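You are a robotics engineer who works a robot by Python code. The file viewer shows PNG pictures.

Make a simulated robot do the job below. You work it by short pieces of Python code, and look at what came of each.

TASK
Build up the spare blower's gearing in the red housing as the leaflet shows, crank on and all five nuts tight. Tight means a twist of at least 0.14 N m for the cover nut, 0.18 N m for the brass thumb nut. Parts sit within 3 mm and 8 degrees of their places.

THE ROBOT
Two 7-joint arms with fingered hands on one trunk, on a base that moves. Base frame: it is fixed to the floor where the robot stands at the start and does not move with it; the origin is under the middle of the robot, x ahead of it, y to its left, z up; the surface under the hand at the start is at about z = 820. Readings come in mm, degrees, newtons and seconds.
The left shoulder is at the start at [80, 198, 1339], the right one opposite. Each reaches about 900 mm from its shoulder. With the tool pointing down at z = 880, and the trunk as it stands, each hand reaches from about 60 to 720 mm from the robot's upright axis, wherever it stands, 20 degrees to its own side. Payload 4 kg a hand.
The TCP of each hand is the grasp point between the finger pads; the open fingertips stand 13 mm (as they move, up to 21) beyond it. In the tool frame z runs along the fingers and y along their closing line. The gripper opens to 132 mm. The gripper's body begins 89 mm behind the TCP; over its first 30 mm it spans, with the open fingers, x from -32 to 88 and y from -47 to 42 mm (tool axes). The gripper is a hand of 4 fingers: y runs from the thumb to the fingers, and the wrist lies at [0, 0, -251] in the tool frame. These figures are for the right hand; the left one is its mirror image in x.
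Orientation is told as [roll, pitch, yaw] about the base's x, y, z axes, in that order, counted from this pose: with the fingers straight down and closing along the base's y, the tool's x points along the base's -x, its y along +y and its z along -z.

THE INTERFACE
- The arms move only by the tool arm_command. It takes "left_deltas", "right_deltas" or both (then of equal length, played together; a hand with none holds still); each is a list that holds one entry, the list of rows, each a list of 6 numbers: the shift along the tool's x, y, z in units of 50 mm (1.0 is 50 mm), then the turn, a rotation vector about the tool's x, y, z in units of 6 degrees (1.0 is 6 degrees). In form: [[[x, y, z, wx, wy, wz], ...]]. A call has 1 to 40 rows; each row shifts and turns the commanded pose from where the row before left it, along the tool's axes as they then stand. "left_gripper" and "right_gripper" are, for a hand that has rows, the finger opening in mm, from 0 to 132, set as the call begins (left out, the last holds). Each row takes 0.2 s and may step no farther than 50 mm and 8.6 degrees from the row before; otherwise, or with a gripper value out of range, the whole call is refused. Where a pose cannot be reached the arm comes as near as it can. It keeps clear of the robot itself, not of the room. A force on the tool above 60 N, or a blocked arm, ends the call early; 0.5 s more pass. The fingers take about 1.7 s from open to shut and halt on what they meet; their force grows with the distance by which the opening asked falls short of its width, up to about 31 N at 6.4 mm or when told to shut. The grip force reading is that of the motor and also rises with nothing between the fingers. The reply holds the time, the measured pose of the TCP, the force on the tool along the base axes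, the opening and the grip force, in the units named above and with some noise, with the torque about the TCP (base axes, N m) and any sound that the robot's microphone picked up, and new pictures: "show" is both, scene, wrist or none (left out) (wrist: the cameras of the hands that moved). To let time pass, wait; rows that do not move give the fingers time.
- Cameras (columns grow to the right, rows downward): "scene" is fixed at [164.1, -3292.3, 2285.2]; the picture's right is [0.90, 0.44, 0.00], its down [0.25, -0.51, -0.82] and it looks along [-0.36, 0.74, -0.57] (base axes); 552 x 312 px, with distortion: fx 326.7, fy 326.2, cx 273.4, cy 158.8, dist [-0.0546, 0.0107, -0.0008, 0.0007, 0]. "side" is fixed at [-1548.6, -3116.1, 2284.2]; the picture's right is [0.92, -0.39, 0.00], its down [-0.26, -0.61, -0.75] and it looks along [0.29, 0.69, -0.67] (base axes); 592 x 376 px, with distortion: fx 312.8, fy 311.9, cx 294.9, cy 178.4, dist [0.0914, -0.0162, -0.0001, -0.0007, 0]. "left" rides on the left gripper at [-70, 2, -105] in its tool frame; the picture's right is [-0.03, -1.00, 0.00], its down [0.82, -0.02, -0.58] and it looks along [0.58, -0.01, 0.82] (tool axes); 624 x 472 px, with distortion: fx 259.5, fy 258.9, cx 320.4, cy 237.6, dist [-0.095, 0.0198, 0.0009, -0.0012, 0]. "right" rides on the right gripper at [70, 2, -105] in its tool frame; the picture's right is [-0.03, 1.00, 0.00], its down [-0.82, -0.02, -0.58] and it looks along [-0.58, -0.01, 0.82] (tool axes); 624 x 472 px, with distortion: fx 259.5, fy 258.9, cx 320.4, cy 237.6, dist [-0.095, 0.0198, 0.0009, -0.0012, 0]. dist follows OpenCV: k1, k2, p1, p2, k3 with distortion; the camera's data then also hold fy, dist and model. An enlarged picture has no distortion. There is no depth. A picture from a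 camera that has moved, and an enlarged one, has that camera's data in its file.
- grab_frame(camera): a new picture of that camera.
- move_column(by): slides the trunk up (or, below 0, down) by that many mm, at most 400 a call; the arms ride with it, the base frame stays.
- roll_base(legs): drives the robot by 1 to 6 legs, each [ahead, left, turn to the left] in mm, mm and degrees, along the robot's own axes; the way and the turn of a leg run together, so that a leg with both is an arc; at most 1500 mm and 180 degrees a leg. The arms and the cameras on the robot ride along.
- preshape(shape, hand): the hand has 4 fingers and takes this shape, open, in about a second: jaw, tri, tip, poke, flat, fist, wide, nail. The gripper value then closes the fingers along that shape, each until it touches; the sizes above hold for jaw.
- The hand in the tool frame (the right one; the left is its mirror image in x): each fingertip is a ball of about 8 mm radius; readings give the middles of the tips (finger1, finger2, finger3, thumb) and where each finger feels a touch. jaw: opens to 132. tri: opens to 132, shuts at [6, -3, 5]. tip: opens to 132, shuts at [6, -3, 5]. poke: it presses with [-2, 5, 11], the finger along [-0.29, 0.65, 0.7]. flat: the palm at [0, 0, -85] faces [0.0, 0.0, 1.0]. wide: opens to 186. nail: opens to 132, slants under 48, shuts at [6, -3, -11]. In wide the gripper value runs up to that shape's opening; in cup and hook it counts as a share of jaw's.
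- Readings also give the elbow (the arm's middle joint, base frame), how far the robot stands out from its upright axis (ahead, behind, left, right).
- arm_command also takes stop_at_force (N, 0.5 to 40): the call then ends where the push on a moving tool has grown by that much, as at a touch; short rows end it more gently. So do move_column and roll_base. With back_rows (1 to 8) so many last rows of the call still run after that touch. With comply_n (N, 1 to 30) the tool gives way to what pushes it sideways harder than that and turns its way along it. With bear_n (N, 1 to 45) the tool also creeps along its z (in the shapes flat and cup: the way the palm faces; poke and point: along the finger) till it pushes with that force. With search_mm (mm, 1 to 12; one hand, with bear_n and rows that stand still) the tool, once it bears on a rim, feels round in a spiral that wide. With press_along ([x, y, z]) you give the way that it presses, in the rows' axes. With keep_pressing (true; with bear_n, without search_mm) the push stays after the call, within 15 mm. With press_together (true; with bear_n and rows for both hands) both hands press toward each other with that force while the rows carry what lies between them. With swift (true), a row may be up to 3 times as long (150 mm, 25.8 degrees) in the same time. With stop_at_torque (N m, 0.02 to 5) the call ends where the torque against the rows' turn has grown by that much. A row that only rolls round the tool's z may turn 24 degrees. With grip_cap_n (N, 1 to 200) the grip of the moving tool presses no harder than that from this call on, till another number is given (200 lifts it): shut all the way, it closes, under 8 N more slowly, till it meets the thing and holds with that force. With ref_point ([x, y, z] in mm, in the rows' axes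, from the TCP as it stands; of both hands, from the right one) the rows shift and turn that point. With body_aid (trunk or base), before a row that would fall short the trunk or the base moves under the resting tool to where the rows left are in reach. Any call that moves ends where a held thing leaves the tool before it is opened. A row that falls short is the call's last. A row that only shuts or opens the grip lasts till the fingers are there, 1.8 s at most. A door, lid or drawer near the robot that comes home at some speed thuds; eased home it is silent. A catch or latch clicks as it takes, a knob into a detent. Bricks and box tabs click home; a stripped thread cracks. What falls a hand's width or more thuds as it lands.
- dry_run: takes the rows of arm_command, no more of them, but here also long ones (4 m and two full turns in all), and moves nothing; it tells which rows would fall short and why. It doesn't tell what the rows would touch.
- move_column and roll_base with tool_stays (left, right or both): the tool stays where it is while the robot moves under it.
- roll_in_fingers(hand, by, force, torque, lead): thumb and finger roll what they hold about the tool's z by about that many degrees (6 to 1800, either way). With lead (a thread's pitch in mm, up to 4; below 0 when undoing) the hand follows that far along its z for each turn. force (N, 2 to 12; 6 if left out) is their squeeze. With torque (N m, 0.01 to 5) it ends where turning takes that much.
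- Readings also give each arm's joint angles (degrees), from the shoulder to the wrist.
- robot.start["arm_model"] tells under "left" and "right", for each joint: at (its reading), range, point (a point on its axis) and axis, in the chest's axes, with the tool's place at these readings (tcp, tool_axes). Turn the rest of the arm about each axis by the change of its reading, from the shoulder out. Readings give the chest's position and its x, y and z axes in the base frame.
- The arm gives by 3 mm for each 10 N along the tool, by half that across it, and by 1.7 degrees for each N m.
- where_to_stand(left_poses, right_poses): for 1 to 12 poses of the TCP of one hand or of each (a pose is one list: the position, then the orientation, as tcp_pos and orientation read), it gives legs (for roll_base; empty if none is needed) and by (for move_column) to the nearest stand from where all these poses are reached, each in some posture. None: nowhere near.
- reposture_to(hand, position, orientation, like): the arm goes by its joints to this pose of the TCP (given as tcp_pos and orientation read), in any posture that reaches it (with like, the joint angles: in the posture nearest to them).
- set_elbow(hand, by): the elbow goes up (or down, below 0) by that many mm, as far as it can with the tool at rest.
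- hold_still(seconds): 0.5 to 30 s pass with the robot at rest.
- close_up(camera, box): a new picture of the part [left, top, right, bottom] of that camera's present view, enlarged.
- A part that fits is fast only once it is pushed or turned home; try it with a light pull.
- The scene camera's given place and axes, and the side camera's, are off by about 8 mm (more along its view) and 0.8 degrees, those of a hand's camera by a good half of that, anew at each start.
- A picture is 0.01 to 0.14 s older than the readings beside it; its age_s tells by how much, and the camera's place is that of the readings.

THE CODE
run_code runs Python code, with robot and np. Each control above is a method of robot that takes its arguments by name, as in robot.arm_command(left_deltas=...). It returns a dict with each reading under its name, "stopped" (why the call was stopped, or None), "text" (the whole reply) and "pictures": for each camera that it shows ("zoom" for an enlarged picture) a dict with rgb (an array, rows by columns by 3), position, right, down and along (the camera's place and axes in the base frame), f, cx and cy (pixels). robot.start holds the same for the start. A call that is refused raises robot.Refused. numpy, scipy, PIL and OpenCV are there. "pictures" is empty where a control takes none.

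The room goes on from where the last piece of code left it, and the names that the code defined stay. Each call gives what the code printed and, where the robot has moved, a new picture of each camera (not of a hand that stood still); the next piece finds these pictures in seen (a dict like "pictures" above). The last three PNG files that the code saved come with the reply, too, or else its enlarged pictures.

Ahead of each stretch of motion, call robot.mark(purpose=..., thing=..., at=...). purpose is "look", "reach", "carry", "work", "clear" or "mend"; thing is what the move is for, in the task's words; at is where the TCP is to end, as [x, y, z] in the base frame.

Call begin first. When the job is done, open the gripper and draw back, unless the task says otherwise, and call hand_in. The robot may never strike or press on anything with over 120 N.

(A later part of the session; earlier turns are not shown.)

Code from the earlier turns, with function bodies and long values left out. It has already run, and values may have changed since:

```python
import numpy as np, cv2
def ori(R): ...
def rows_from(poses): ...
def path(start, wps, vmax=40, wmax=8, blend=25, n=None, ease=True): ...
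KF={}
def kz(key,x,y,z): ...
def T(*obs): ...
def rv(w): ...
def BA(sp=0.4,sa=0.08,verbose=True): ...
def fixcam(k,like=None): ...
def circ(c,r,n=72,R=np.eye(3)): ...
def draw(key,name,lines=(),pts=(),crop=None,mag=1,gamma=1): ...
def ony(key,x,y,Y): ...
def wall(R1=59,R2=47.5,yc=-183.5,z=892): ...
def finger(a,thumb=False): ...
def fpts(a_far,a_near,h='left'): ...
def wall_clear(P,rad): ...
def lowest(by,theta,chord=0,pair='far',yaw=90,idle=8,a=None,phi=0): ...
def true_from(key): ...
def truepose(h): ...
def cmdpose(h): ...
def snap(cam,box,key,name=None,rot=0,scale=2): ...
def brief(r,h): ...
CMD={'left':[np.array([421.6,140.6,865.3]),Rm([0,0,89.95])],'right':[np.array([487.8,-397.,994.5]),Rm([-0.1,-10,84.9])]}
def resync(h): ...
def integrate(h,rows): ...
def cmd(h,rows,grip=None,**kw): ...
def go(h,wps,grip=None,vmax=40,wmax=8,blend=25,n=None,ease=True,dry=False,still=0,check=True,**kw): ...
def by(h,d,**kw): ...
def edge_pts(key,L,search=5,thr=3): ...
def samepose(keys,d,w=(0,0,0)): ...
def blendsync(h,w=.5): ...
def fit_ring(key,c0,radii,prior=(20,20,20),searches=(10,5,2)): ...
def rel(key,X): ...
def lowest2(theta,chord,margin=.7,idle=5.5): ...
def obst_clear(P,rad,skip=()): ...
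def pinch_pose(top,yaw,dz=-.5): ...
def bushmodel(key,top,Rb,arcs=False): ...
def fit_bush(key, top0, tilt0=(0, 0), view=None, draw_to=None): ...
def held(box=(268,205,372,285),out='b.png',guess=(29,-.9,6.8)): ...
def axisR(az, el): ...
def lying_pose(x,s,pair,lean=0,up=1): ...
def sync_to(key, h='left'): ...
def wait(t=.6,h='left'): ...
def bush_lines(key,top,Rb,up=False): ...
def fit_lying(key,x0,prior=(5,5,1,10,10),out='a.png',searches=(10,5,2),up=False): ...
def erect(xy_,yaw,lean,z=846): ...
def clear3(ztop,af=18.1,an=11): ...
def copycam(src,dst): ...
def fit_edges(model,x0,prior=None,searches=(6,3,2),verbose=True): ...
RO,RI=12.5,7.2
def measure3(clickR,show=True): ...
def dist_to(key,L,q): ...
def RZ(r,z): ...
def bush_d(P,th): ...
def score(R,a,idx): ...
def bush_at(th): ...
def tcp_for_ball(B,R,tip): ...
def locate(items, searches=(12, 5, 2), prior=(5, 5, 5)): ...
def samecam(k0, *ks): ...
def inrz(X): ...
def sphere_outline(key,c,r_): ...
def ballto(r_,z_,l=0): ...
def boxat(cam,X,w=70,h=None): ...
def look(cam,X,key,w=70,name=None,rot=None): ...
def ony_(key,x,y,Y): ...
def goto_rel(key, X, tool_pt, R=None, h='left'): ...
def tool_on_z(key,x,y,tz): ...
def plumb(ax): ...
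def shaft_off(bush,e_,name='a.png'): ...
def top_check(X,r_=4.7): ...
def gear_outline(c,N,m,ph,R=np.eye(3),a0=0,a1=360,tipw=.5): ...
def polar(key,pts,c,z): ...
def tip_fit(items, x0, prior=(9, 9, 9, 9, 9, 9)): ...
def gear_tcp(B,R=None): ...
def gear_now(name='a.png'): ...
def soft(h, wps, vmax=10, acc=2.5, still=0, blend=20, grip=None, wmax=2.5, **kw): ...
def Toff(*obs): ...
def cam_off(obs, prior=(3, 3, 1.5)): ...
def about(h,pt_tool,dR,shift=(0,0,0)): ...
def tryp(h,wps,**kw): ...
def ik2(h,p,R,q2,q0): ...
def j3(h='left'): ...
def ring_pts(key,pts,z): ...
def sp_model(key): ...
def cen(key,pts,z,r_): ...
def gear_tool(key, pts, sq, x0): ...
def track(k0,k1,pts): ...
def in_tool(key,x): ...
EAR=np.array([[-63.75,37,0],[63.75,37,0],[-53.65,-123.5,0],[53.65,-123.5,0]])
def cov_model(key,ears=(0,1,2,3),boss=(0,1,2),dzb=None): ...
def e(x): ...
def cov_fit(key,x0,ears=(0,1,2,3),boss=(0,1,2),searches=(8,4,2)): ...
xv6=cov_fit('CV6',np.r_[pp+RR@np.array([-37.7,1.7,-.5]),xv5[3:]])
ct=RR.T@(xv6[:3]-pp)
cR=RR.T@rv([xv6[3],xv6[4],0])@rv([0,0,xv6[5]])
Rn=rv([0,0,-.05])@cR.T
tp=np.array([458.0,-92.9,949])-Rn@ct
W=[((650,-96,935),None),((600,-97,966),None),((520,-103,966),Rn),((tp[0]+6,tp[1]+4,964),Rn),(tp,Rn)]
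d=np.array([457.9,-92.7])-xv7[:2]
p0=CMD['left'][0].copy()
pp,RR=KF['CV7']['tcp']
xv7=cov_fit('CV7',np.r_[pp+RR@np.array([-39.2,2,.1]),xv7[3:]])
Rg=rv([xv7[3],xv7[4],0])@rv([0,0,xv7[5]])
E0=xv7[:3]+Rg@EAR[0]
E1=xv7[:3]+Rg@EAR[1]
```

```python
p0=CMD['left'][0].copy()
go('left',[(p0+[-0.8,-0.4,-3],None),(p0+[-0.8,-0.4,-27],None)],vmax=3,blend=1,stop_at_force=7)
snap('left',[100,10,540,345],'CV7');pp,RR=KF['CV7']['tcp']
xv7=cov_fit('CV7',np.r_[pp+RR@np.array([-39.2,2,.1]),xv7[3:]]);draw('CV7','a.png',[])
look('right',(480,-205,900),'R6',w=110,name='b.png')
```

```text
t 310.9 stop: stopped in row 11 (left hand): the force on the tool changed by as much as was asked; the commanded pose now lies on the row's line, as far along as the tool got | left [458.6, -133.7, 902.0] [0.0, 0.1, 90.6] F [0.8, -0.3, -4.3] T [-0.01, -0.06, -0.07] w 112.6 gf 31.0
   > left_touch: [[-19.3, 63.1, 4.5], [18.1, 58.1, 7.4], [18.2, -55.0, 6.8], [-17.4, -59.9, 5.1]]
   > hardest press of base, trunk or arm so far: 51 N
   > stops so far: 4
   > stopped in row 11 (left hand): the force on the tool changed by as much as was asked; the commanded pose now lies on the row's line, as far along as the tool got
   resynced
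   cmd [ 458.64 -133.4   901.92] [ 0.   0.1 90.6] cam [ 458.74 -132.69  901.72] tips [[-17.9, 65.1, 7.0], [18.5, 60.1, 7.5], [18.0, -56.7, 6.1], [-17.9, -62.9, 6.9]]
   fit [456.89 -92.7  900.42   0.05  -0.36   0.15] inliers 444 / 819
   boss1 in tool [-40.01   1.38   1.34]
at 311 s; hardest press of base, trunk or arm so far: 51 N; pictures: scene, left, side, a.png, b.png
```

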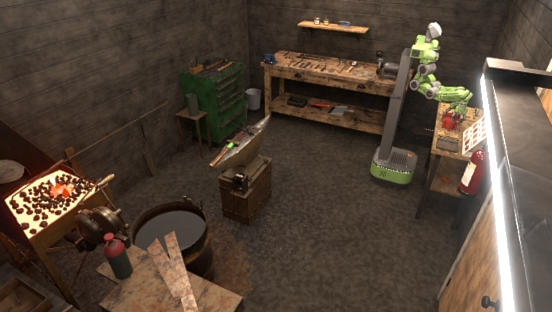

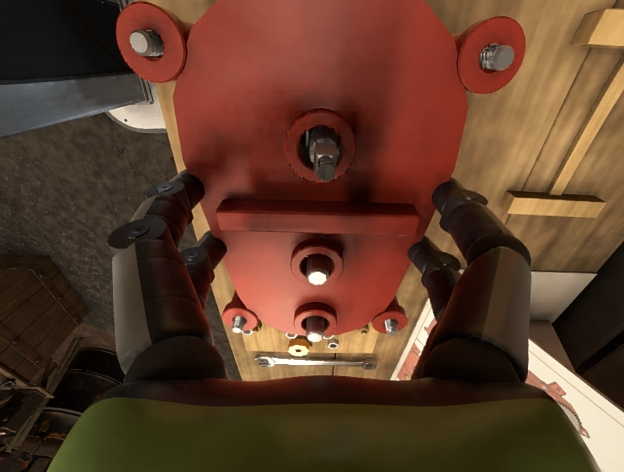

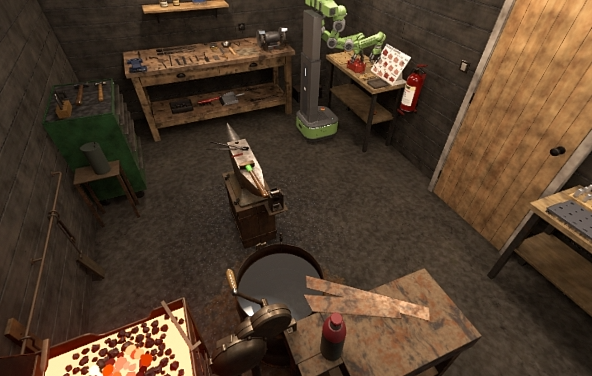

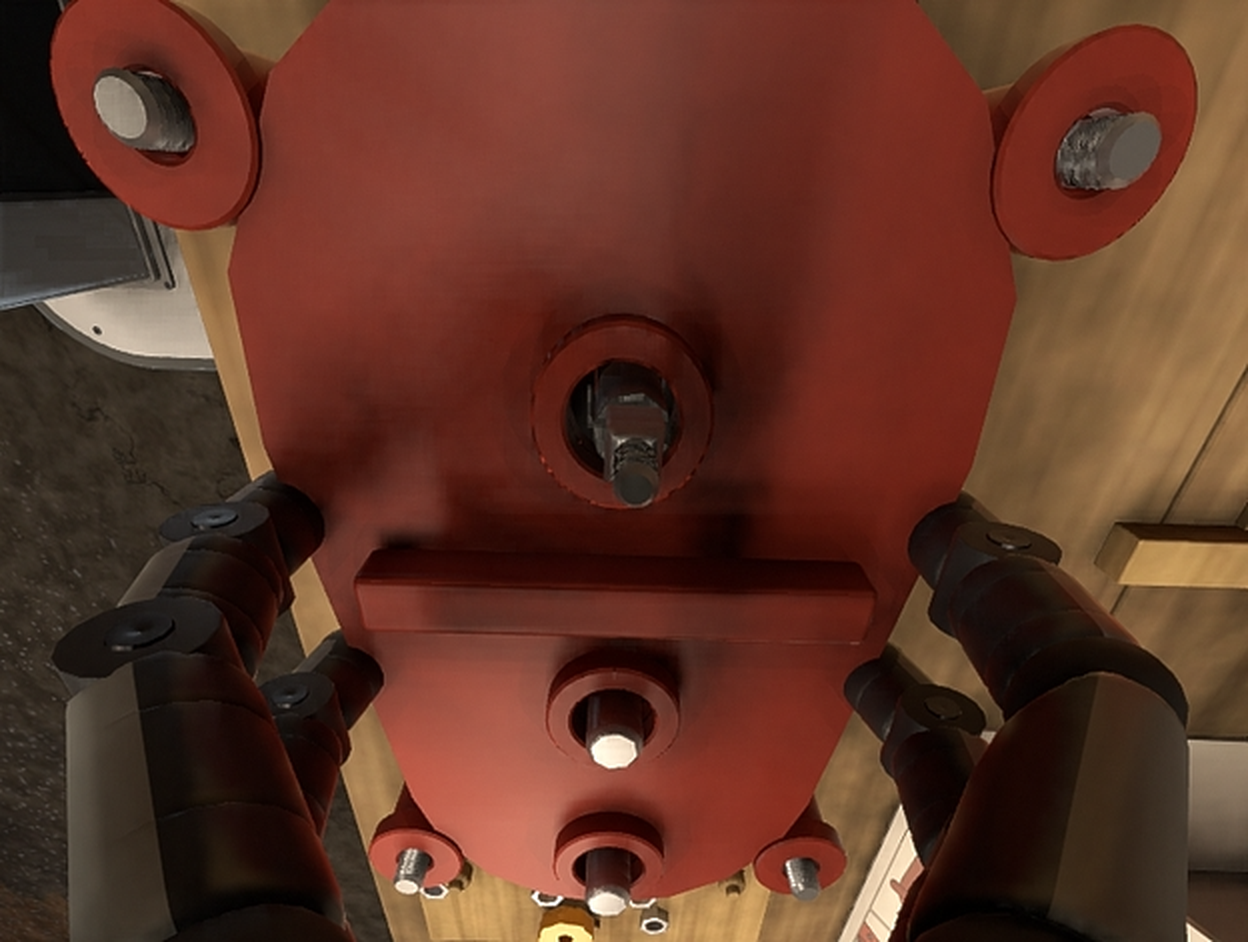

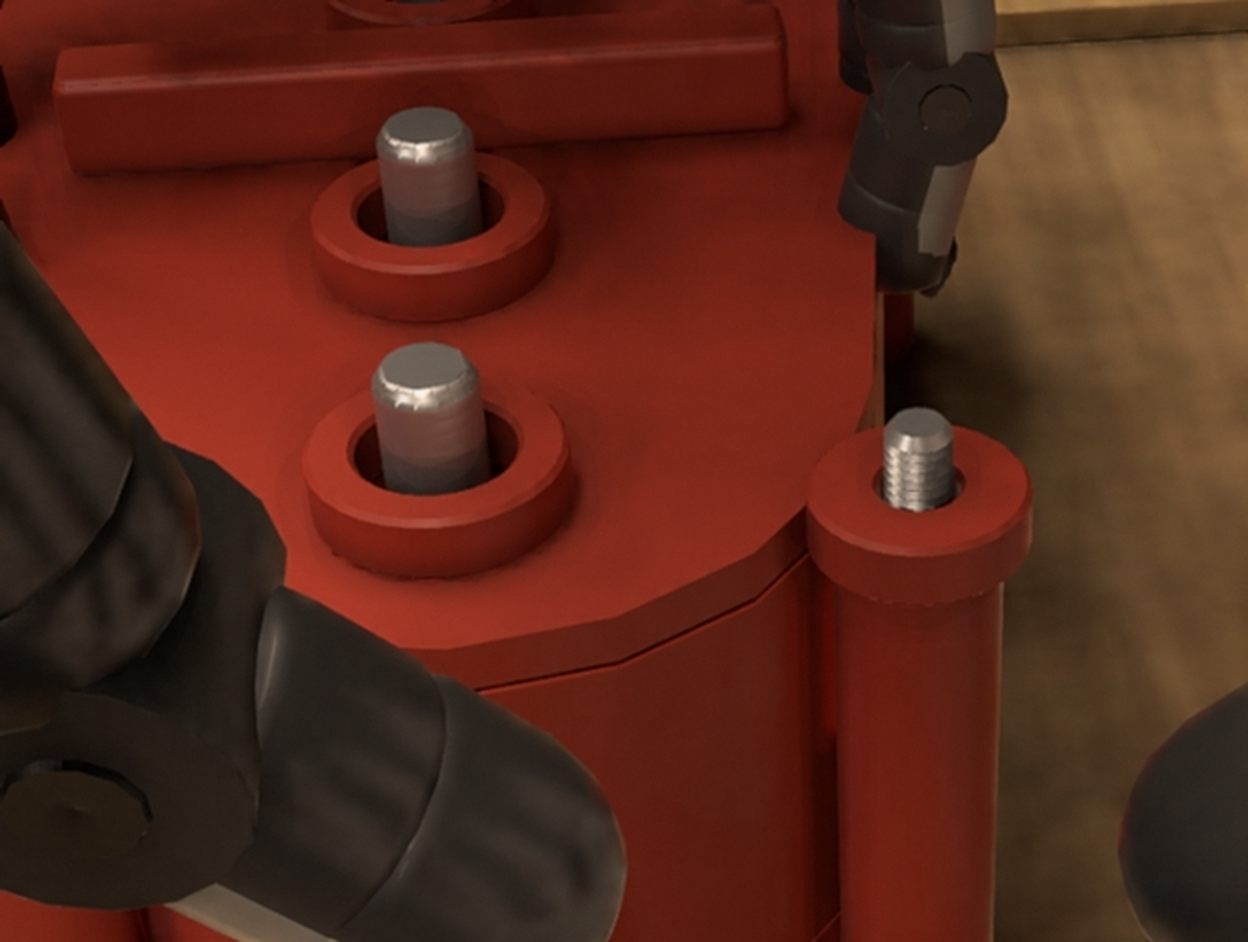

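```python
robot.mark(purpose='clear',thing='cover',at=[460,-130,960])
rows=[[0.]*6]+rows_from(path(CMD['left'],[((458.8,-133,925),None),((462,-128,962),[0,0,90])],26,8,8))
cmd('left',rows,grip=132)
snap('left',[160,30,480,300],'CV8','a.png')
look('right',(480,-205,900),'R6',w=110,name='b.png')
robot.mark(purpose='reach',thing='bush',at=[677.2,92,872])
W=[((520,-70,965),None),((670,85,915),None),((677.2,92,872),None)]
go('left',W,grip=20,vmax=38,blend=25,still=2)
look('left',(677.2,92,845),'U1',w=70,name='c.png')
```

```text
t 314.4 stop: None | left [462.2, -129.2, 960.0] [0.2, -0.3, 89.6] F [-0.7, -0.1, 0.3] T [-0.02, -0.01, -0.02] w 131.0 gf 0.0
   > hardest press of base, trunk or arm so far: 51 N
   > stops so far: 4
   cmd [ 462. -128.  962.] [ 0.  0. 90.] cam [ 463.69 -128.03  960.43] tips [[-18.5, 74.5, 5.3], [18.1, 74.2, 5.2], [18.0, -74.2, 4.6], [-17.8, -73.5, 5.6]]
t 317.1 stop: None | left [680.1, 92.0, 869.9] [0.3, -0.3, 89.6] F [0.7, 0.0, -0.7] T [-0.01, -0.02, -0.01] w 18.6 gf 0.1
   > left_mean force: [-0.08, 0.12, -0.09]
   > right_mean force: [0.0, 0.06, 0.09]
   > hardest press of base, trunk or arm so far: 51 N
   > stops so far: 4
   cmd [677.2  92.  872. ] [ 0.  0. 90.] cam [679.38  92.33 869.87] tips [[-17.8, 17.5, 4.2], [17.7, 16.2, 4.9], [17.8, -17.4, 5.3], [-17.3, -18.1, 6.1]]
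at 317 s; hardest press of base, trunk or arm so far: 51 N; pictures: scene, left, side, a.png, b.png, c.png
```

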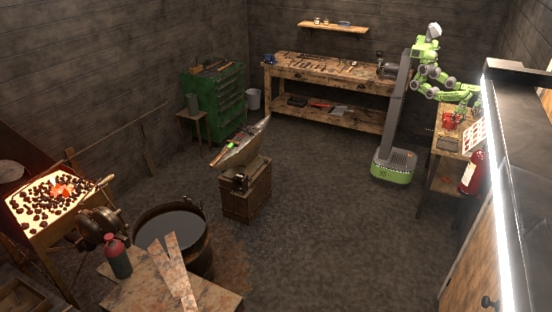

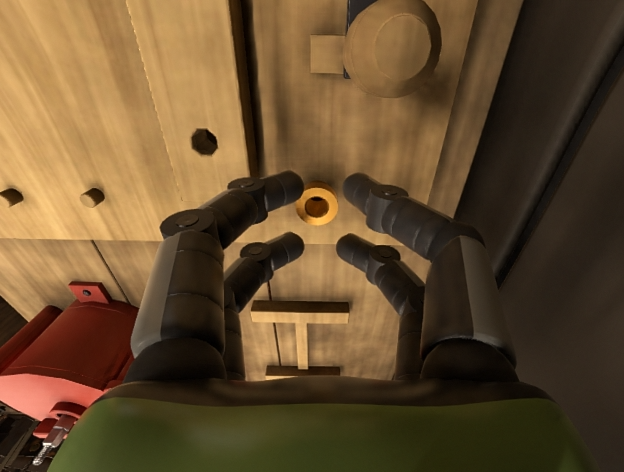

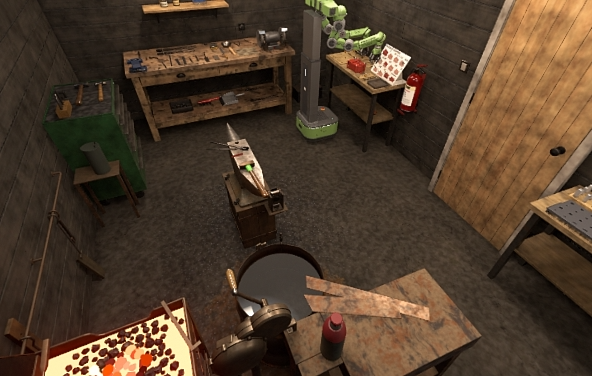

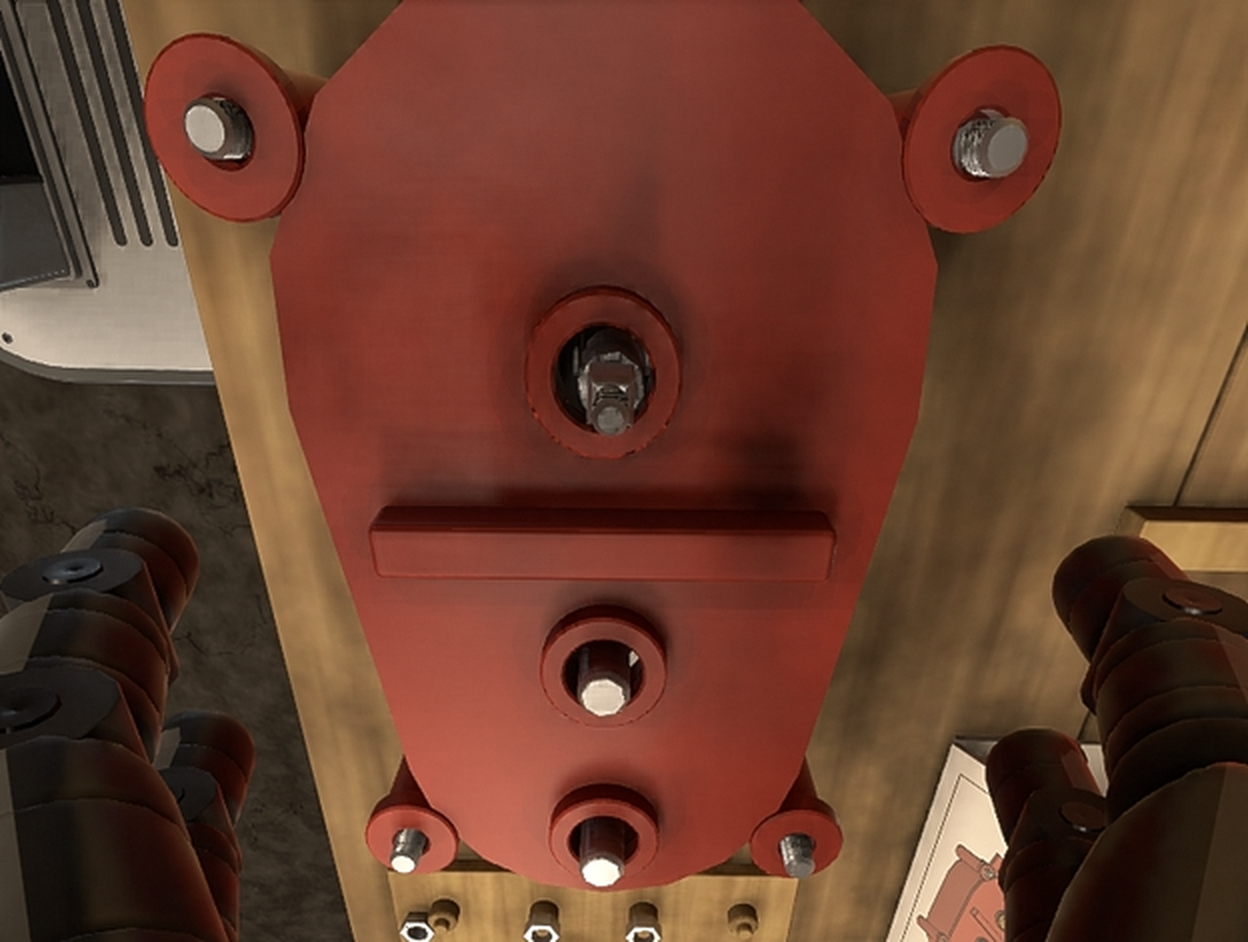

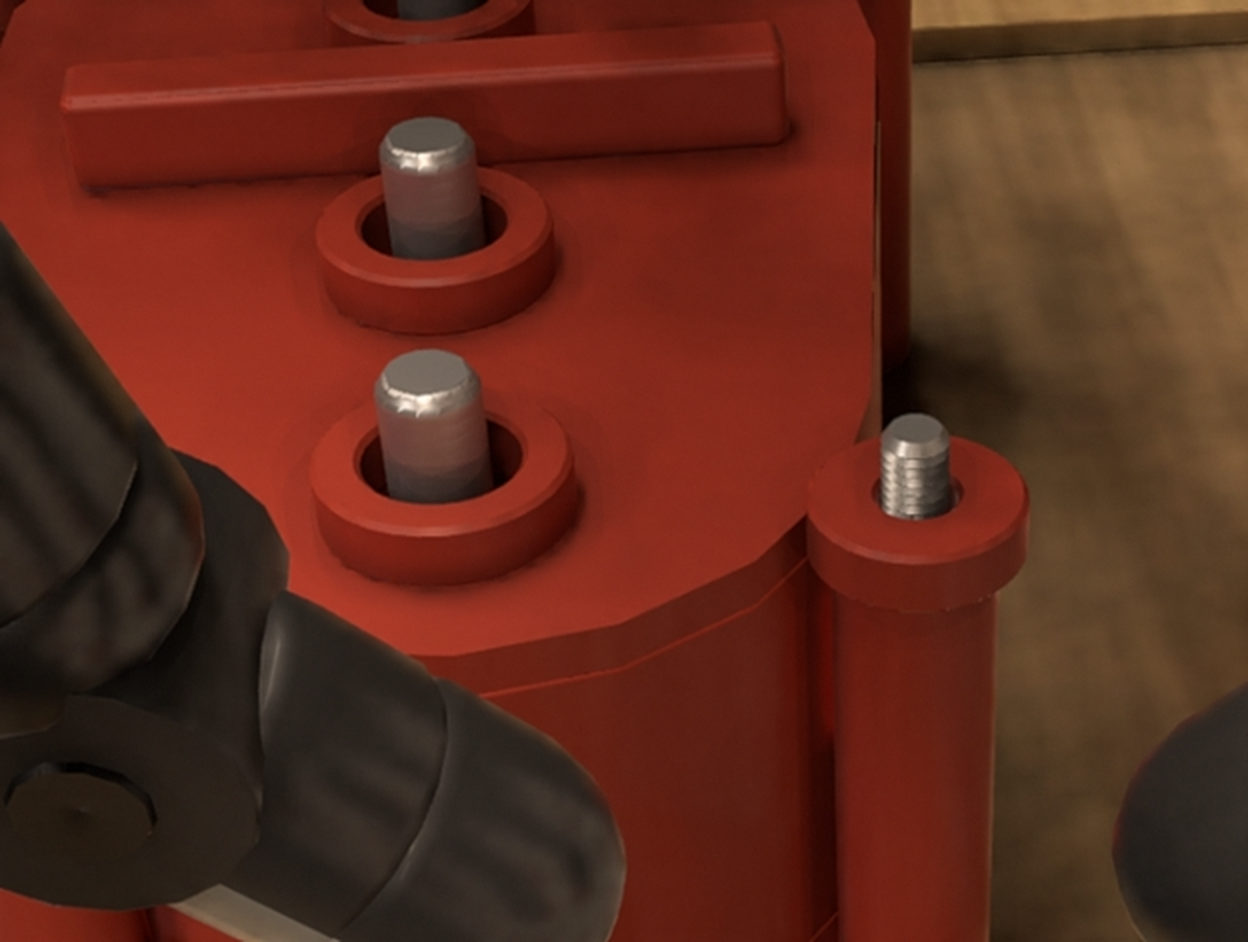

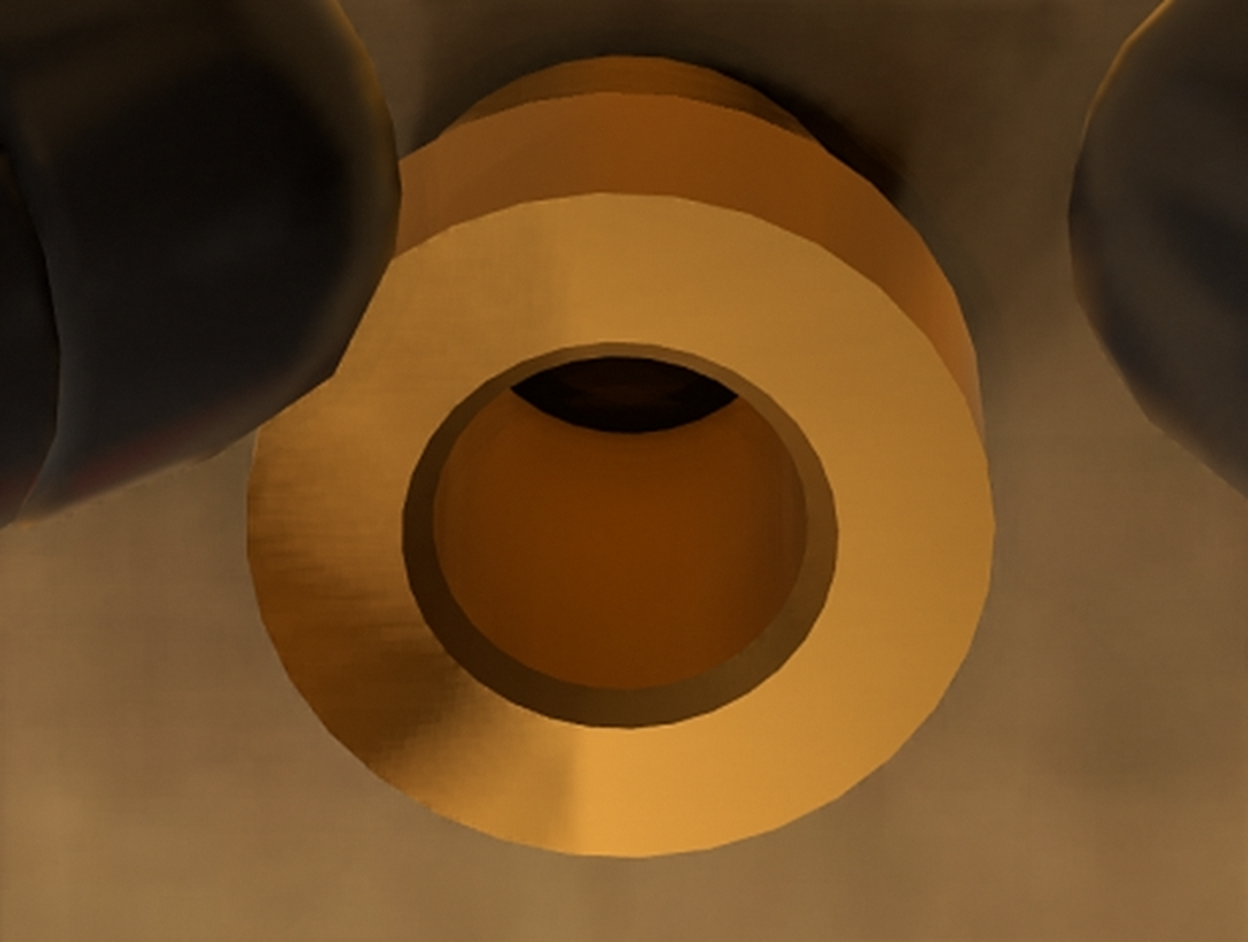

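```python
cu=fit_ring('U1',np.array([677.3,92,848.7]),(RO,RI),prior=(5,5,1),searches=(30,10,3,2));pp,RR=KF['U1']['tcp'];print(RR.T@(cu-pp))
print(ring_pts('U1',[(247,520),(620,193),(995,530),(620,857),(340,750),(890,290),(900,750)],cu[2]))
xv8=cov_fit('CV8',np.array([458.5,-92.6,899.3,0,0,0]))
print('studs',kz('CV8',205,128,909.4),kz('CV8',1007,147,909.4),kz('CV8',402,862,909.4),kz('CV8',800,868,909.4))
print('shafts',kz('CV8',611,418,937),kz('CV8',603,697,917.1),kz('CV8',600,872,917.5))
```

```text
fit [676.77  90.31 847.83] inliers 78 / 136
[ 2.23  2.52 22.03]
(array([676.84,  90.28,  12.51]), np.float64(0.12645038485036508))
   fit [458.79 -92.97 901.02  -0.19  -0.35   0.25] inliers 477 / 844
   boss1 in tool [-34.64   4.74  59.66]
studs [395.86 -56.01 909.4 ] [523.39 -56.25 909.4 ] [ 404.86 -216.57  909.4 ] [ 513.02 -217.03  909.4 ]
shafts [460.68 -91.92 937.  ] [ 459.27 -157.27  917.1 ] [ 458.67 -211.32  917.5 ]
at 317 s; hardest press of base, trunk or arm so far: 51 N; pictures: none, as the robot has not moved
```

```python
tgt=goto_rel('U1',cu,(0,0.2,1.0));print(tgt)
go('left',[(tgt+[0,0,8],None),(tgt,None)],vmax=7,grip=12,blend=3,stop_at_force=3,still=2)
def bush_in_tool(key,guess=(0,0,1),searches=(25,8,3,2),name='a.png'):
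    snap('left',[275,175,365,265],key);pp,RR=KF[key]['tcp']
    c_=fit_ring(key,pp+RR@np.array(guess,float),(RO,RI),prior=(4,4,1.5),searches=searches);t_=RR.T@(c_-pp);print('   bush in tool',t_)
    draw(key,name,[circ(c_,RO),circ(c_,RI)],gamma=.8);return c_,t_
c_,t_=bush_in_tool('U2')
```

```text
[674.79  89.98 850.96]
t 318.8 stop: None | left [676.2, 90.6, 849.2] [0.2, -0.4, 89.6] F [0.6, -1.3, 0.5] T [-0.01, -0.01, -0.03] w 12.2 gf 0.0
   > left_mean force: [-0.16, -0.3, 0.03]
   > right_mean force: [0.34, -0.13, 0.15]
   > hardest press of base, trunk or arm so far: 51 N
   > stops so far: 4
   cmd [674.79  89.98 850.96] [ 0.  0. 90.] cam [676.79  91.76 849.74] tips [[-17.4, 14.6, 4.1], [18.0, 14.6, 5.1], [18.4, -14.4, 5.2], [-18.5, -14.3, 4.9]]
   fit [677.08  91.66 847.73] inliers 129 / 146
   bush in tool [ 0.12 -0.3   2.01]
at 319 s; hardest press of base, trunk or arm so far: 51 N; pictures: scene, left, side, a.png
```

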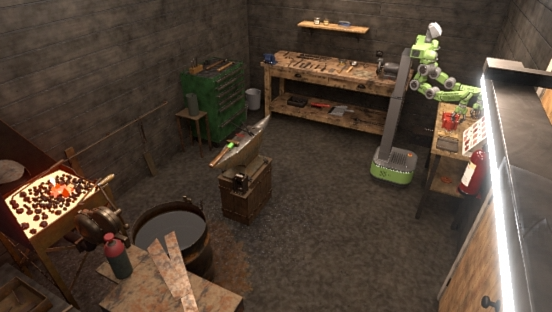

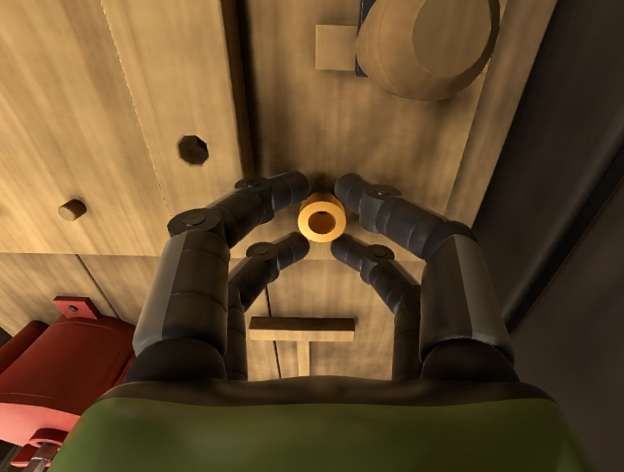

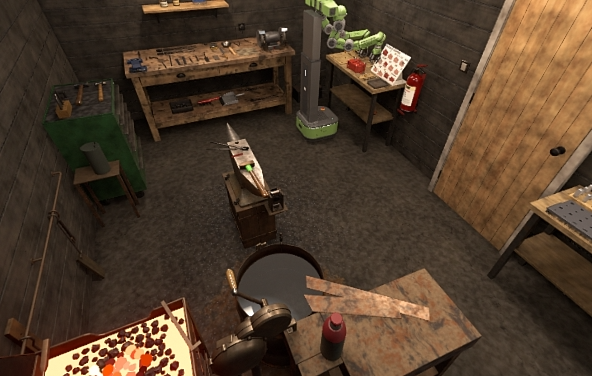

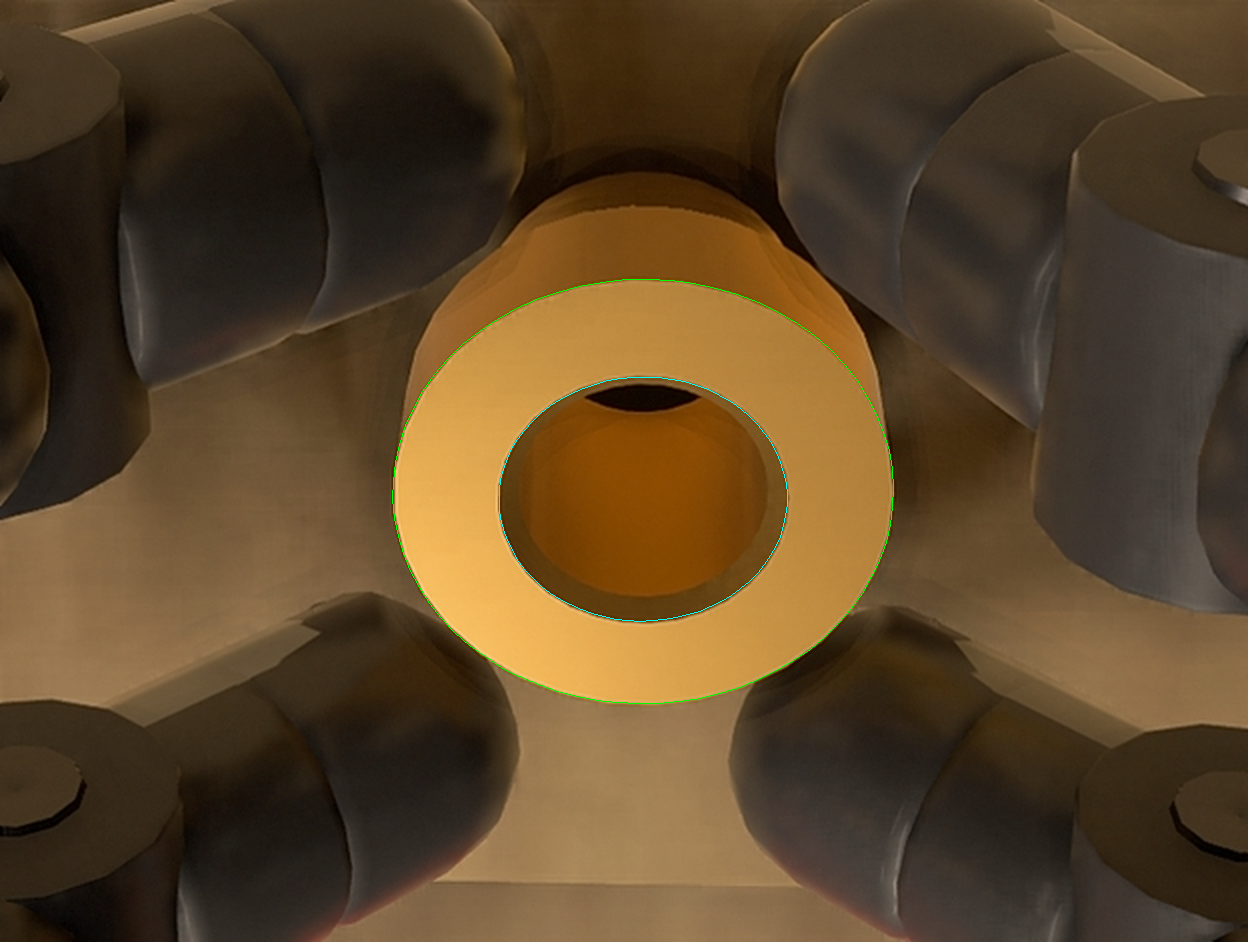

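```python
cmd('left',[[0,0,1.2/50,0,0,0]]+[[0.]*6]*6,grip=0,grip_cap_n=10)
c_,t_=bush_in_tool('U2',name='b.png')
robot.mark(purpose='carry',thing='bush',at=[458,-210,918])
soft('left',[(CMD['left'][0]+[-3,-3,22],None)],vmax=10,acc=3.5)
c_,t_=bush_in_tool('U3')
xb=fit_bush('U3',c_,draw_to='a.png')
```

```text
t 320.3 stop: None | left [675.5, 91.0, 848.5] [0.2, -0.5, 89.7] F [0.3, -1.0, -0.7] T [-0.01, 0.0, -0.02] w 0.0 gf 9.4
   > left_mean force: [0.12, 0.01, -0.24]
   > right_mean force: [-0.11, 0.06, 0.08]
   > hardest press of base, trunk or arm so far: 51 N
   > stops so far: 4
   cmd [674.79  89.98 849.76] [ 0.  0. 90.] cam [677.26  89.76 848.47] tips [[-18.1, 4.6, 4.6], [17.5, 6.1, 5.2], [18.2, -5.1, 5.0], [-17.9, -5.2, 5.0]]
   fit [677.02  89.33 848.38] inliers 118 / 132
   bush in tool [0.44 0.24 0.09]
t 321.6 stop: None | left [673.7, 86.9, 871.6] [0.1, -0.3, 89.7] F [-0.4, 0.0, -0.5] T [0.0, 0.01, 0.01] w 0.0 gf 9.4
   > hardest press of base, trunk or arm so far: 51 N
   > stops so far: 4
   cmd [671.79  86.98 871.76] [ 0.  0. 90.] cam [673.59  86.82 870.58] tips [[-18.1, 4.6, 4.6], [17.5, 6.1, 5.2], [18.2, -5.1, 5.0], [-17.9, -5.2, 5.0]]
   fit [673.35  86.42 870.53] inliers 106 / 132
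   bush in tool [0.41 0.23 0.05]
   fit [673.4   86.22 870.21  -0.41   0.52] inliers 89 / 135
at 322 s; hardest press of base, trunk or arm so far: 51 N; pictures: scene, left, side, b.png, a.png
```

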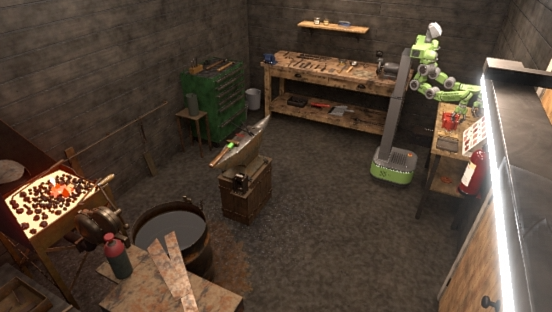

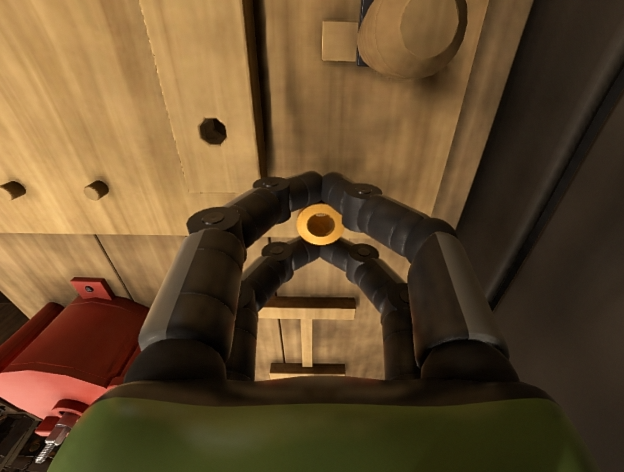

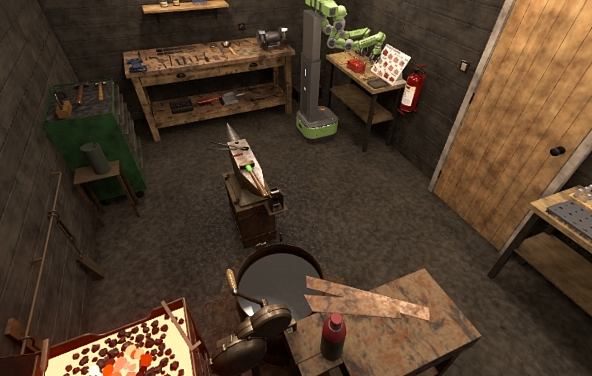

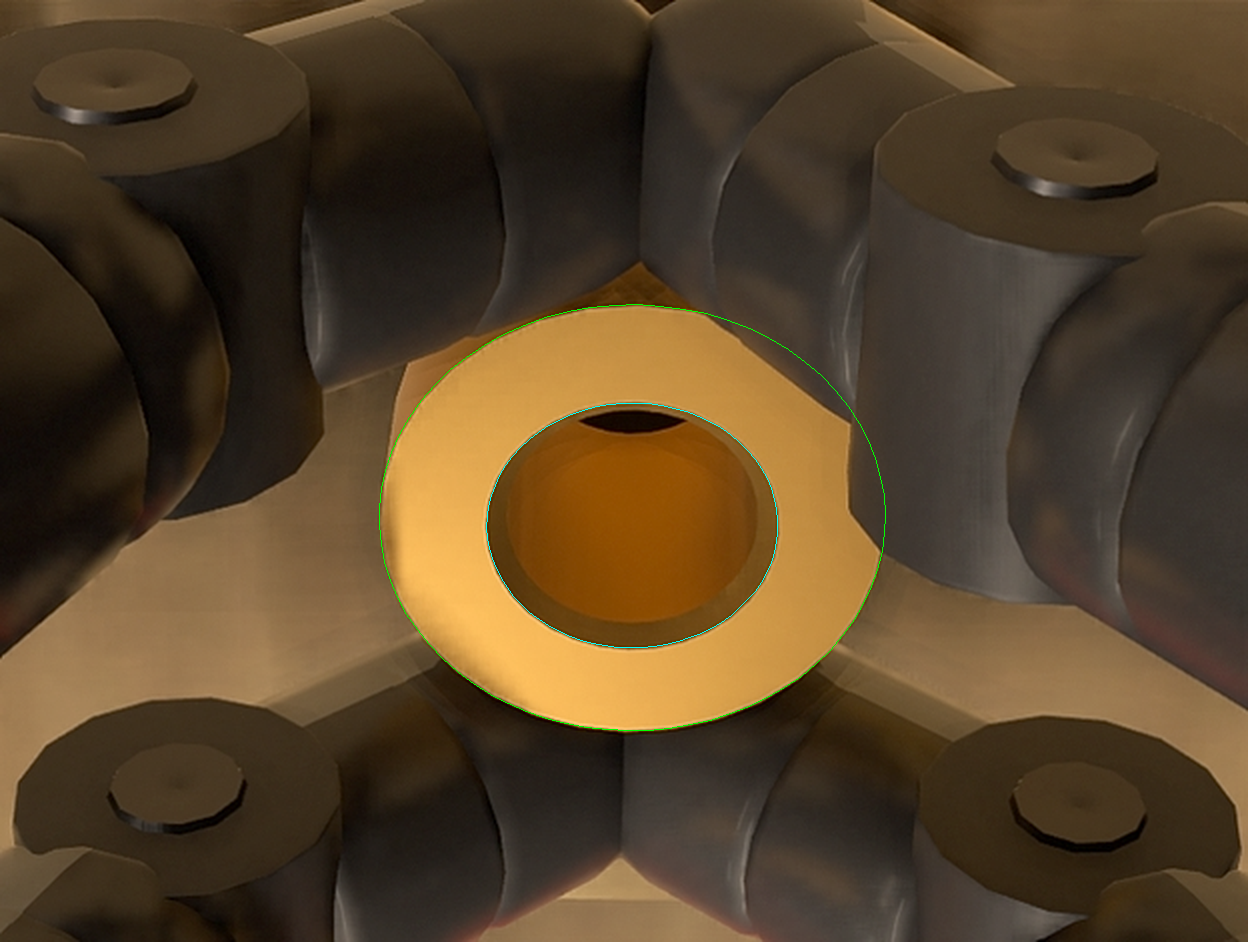

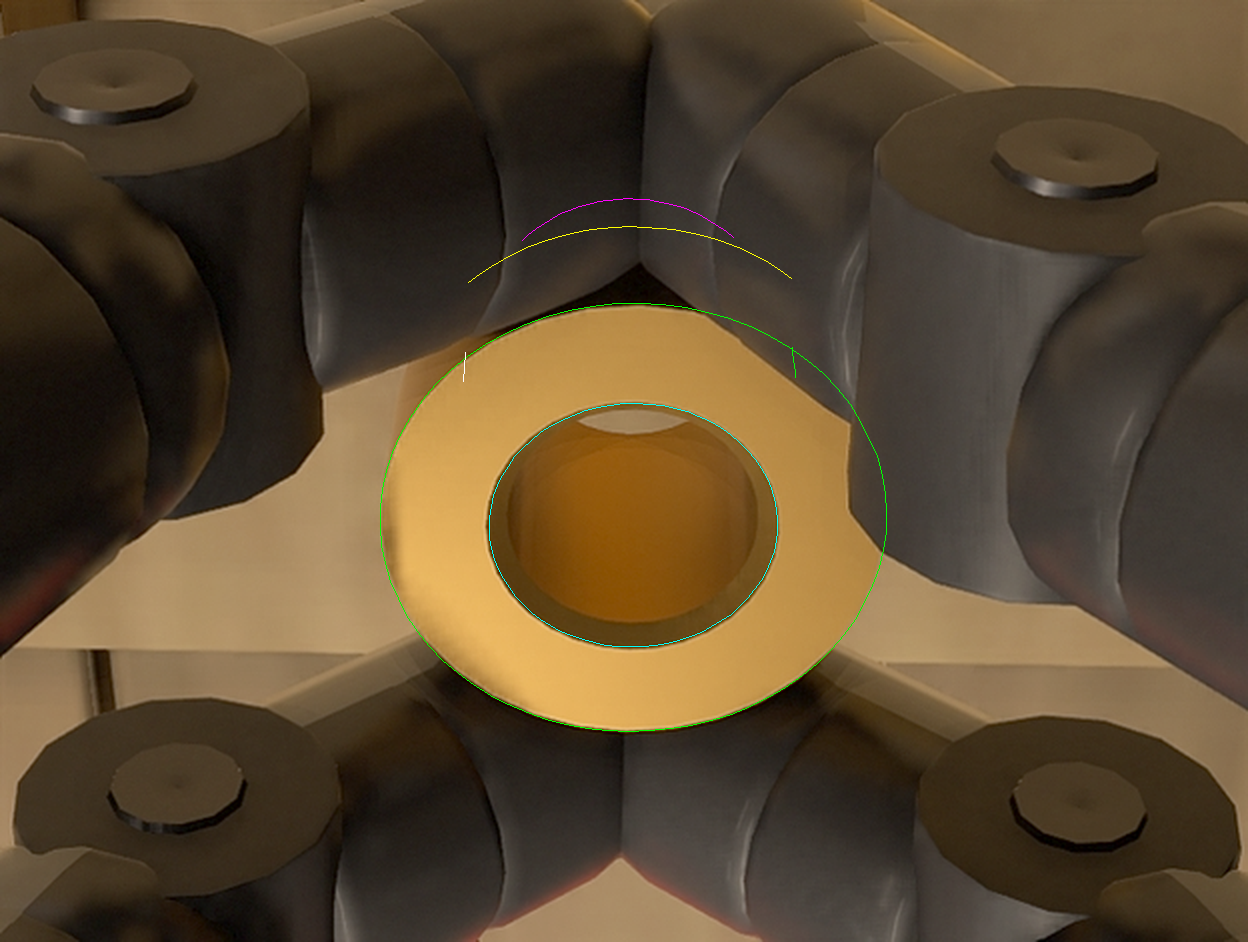

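```python
robot.mark(purpose='carry',thing='bush',at=[458,-92.6,918])
W=[((640,60,930),None),((500,-65,972),None),((458.6,-91.6,970),None),((458.6,-91.6,961),None)]
soft('left',W,vmax=30,acc=7,blend=20,still=2)
c_,t_=bush_in_tool('U3')
snap('left',[160,30,480,300],'U4','a.png')
look('right',(457.9,-92,930),'R6',w=50,name='b.png')
```

```text
t 325.5 stop: None | left [460.8, -90.8, 959.9] [0.1, -0.5, 89.6] F [0.9, -0.6, -0.9] T [-0.02, -0.01, -0.01] w 0.0 gf 10.1
   > left_mean force: [0.22, -0.18, -0.35]
   > right_mean force: [-0.25, -0.14, -0.03]
   > hardest press of base, trunk or arm so far: 51 N
   > stops so far: 4
   cmd [458.6 -91.6 961. ] [ 0.  0. 90.] cam [460.54 -89.5  959.45] tips [[-18.1, 4.6, 4.6], [17.5, 6.1, 5.2], [18.2, -5.1, 5.0], [-17.9, -5.2, 5.0]]
   fit [460.33 -89.99 959.22] inliers 124 / 130
   bush in tool [0.5  0.22 0.23]
at 325 s; hardest press of base, trunk or arm so far: 51 N; pictures: scene, left, side, a.png, b.png
```

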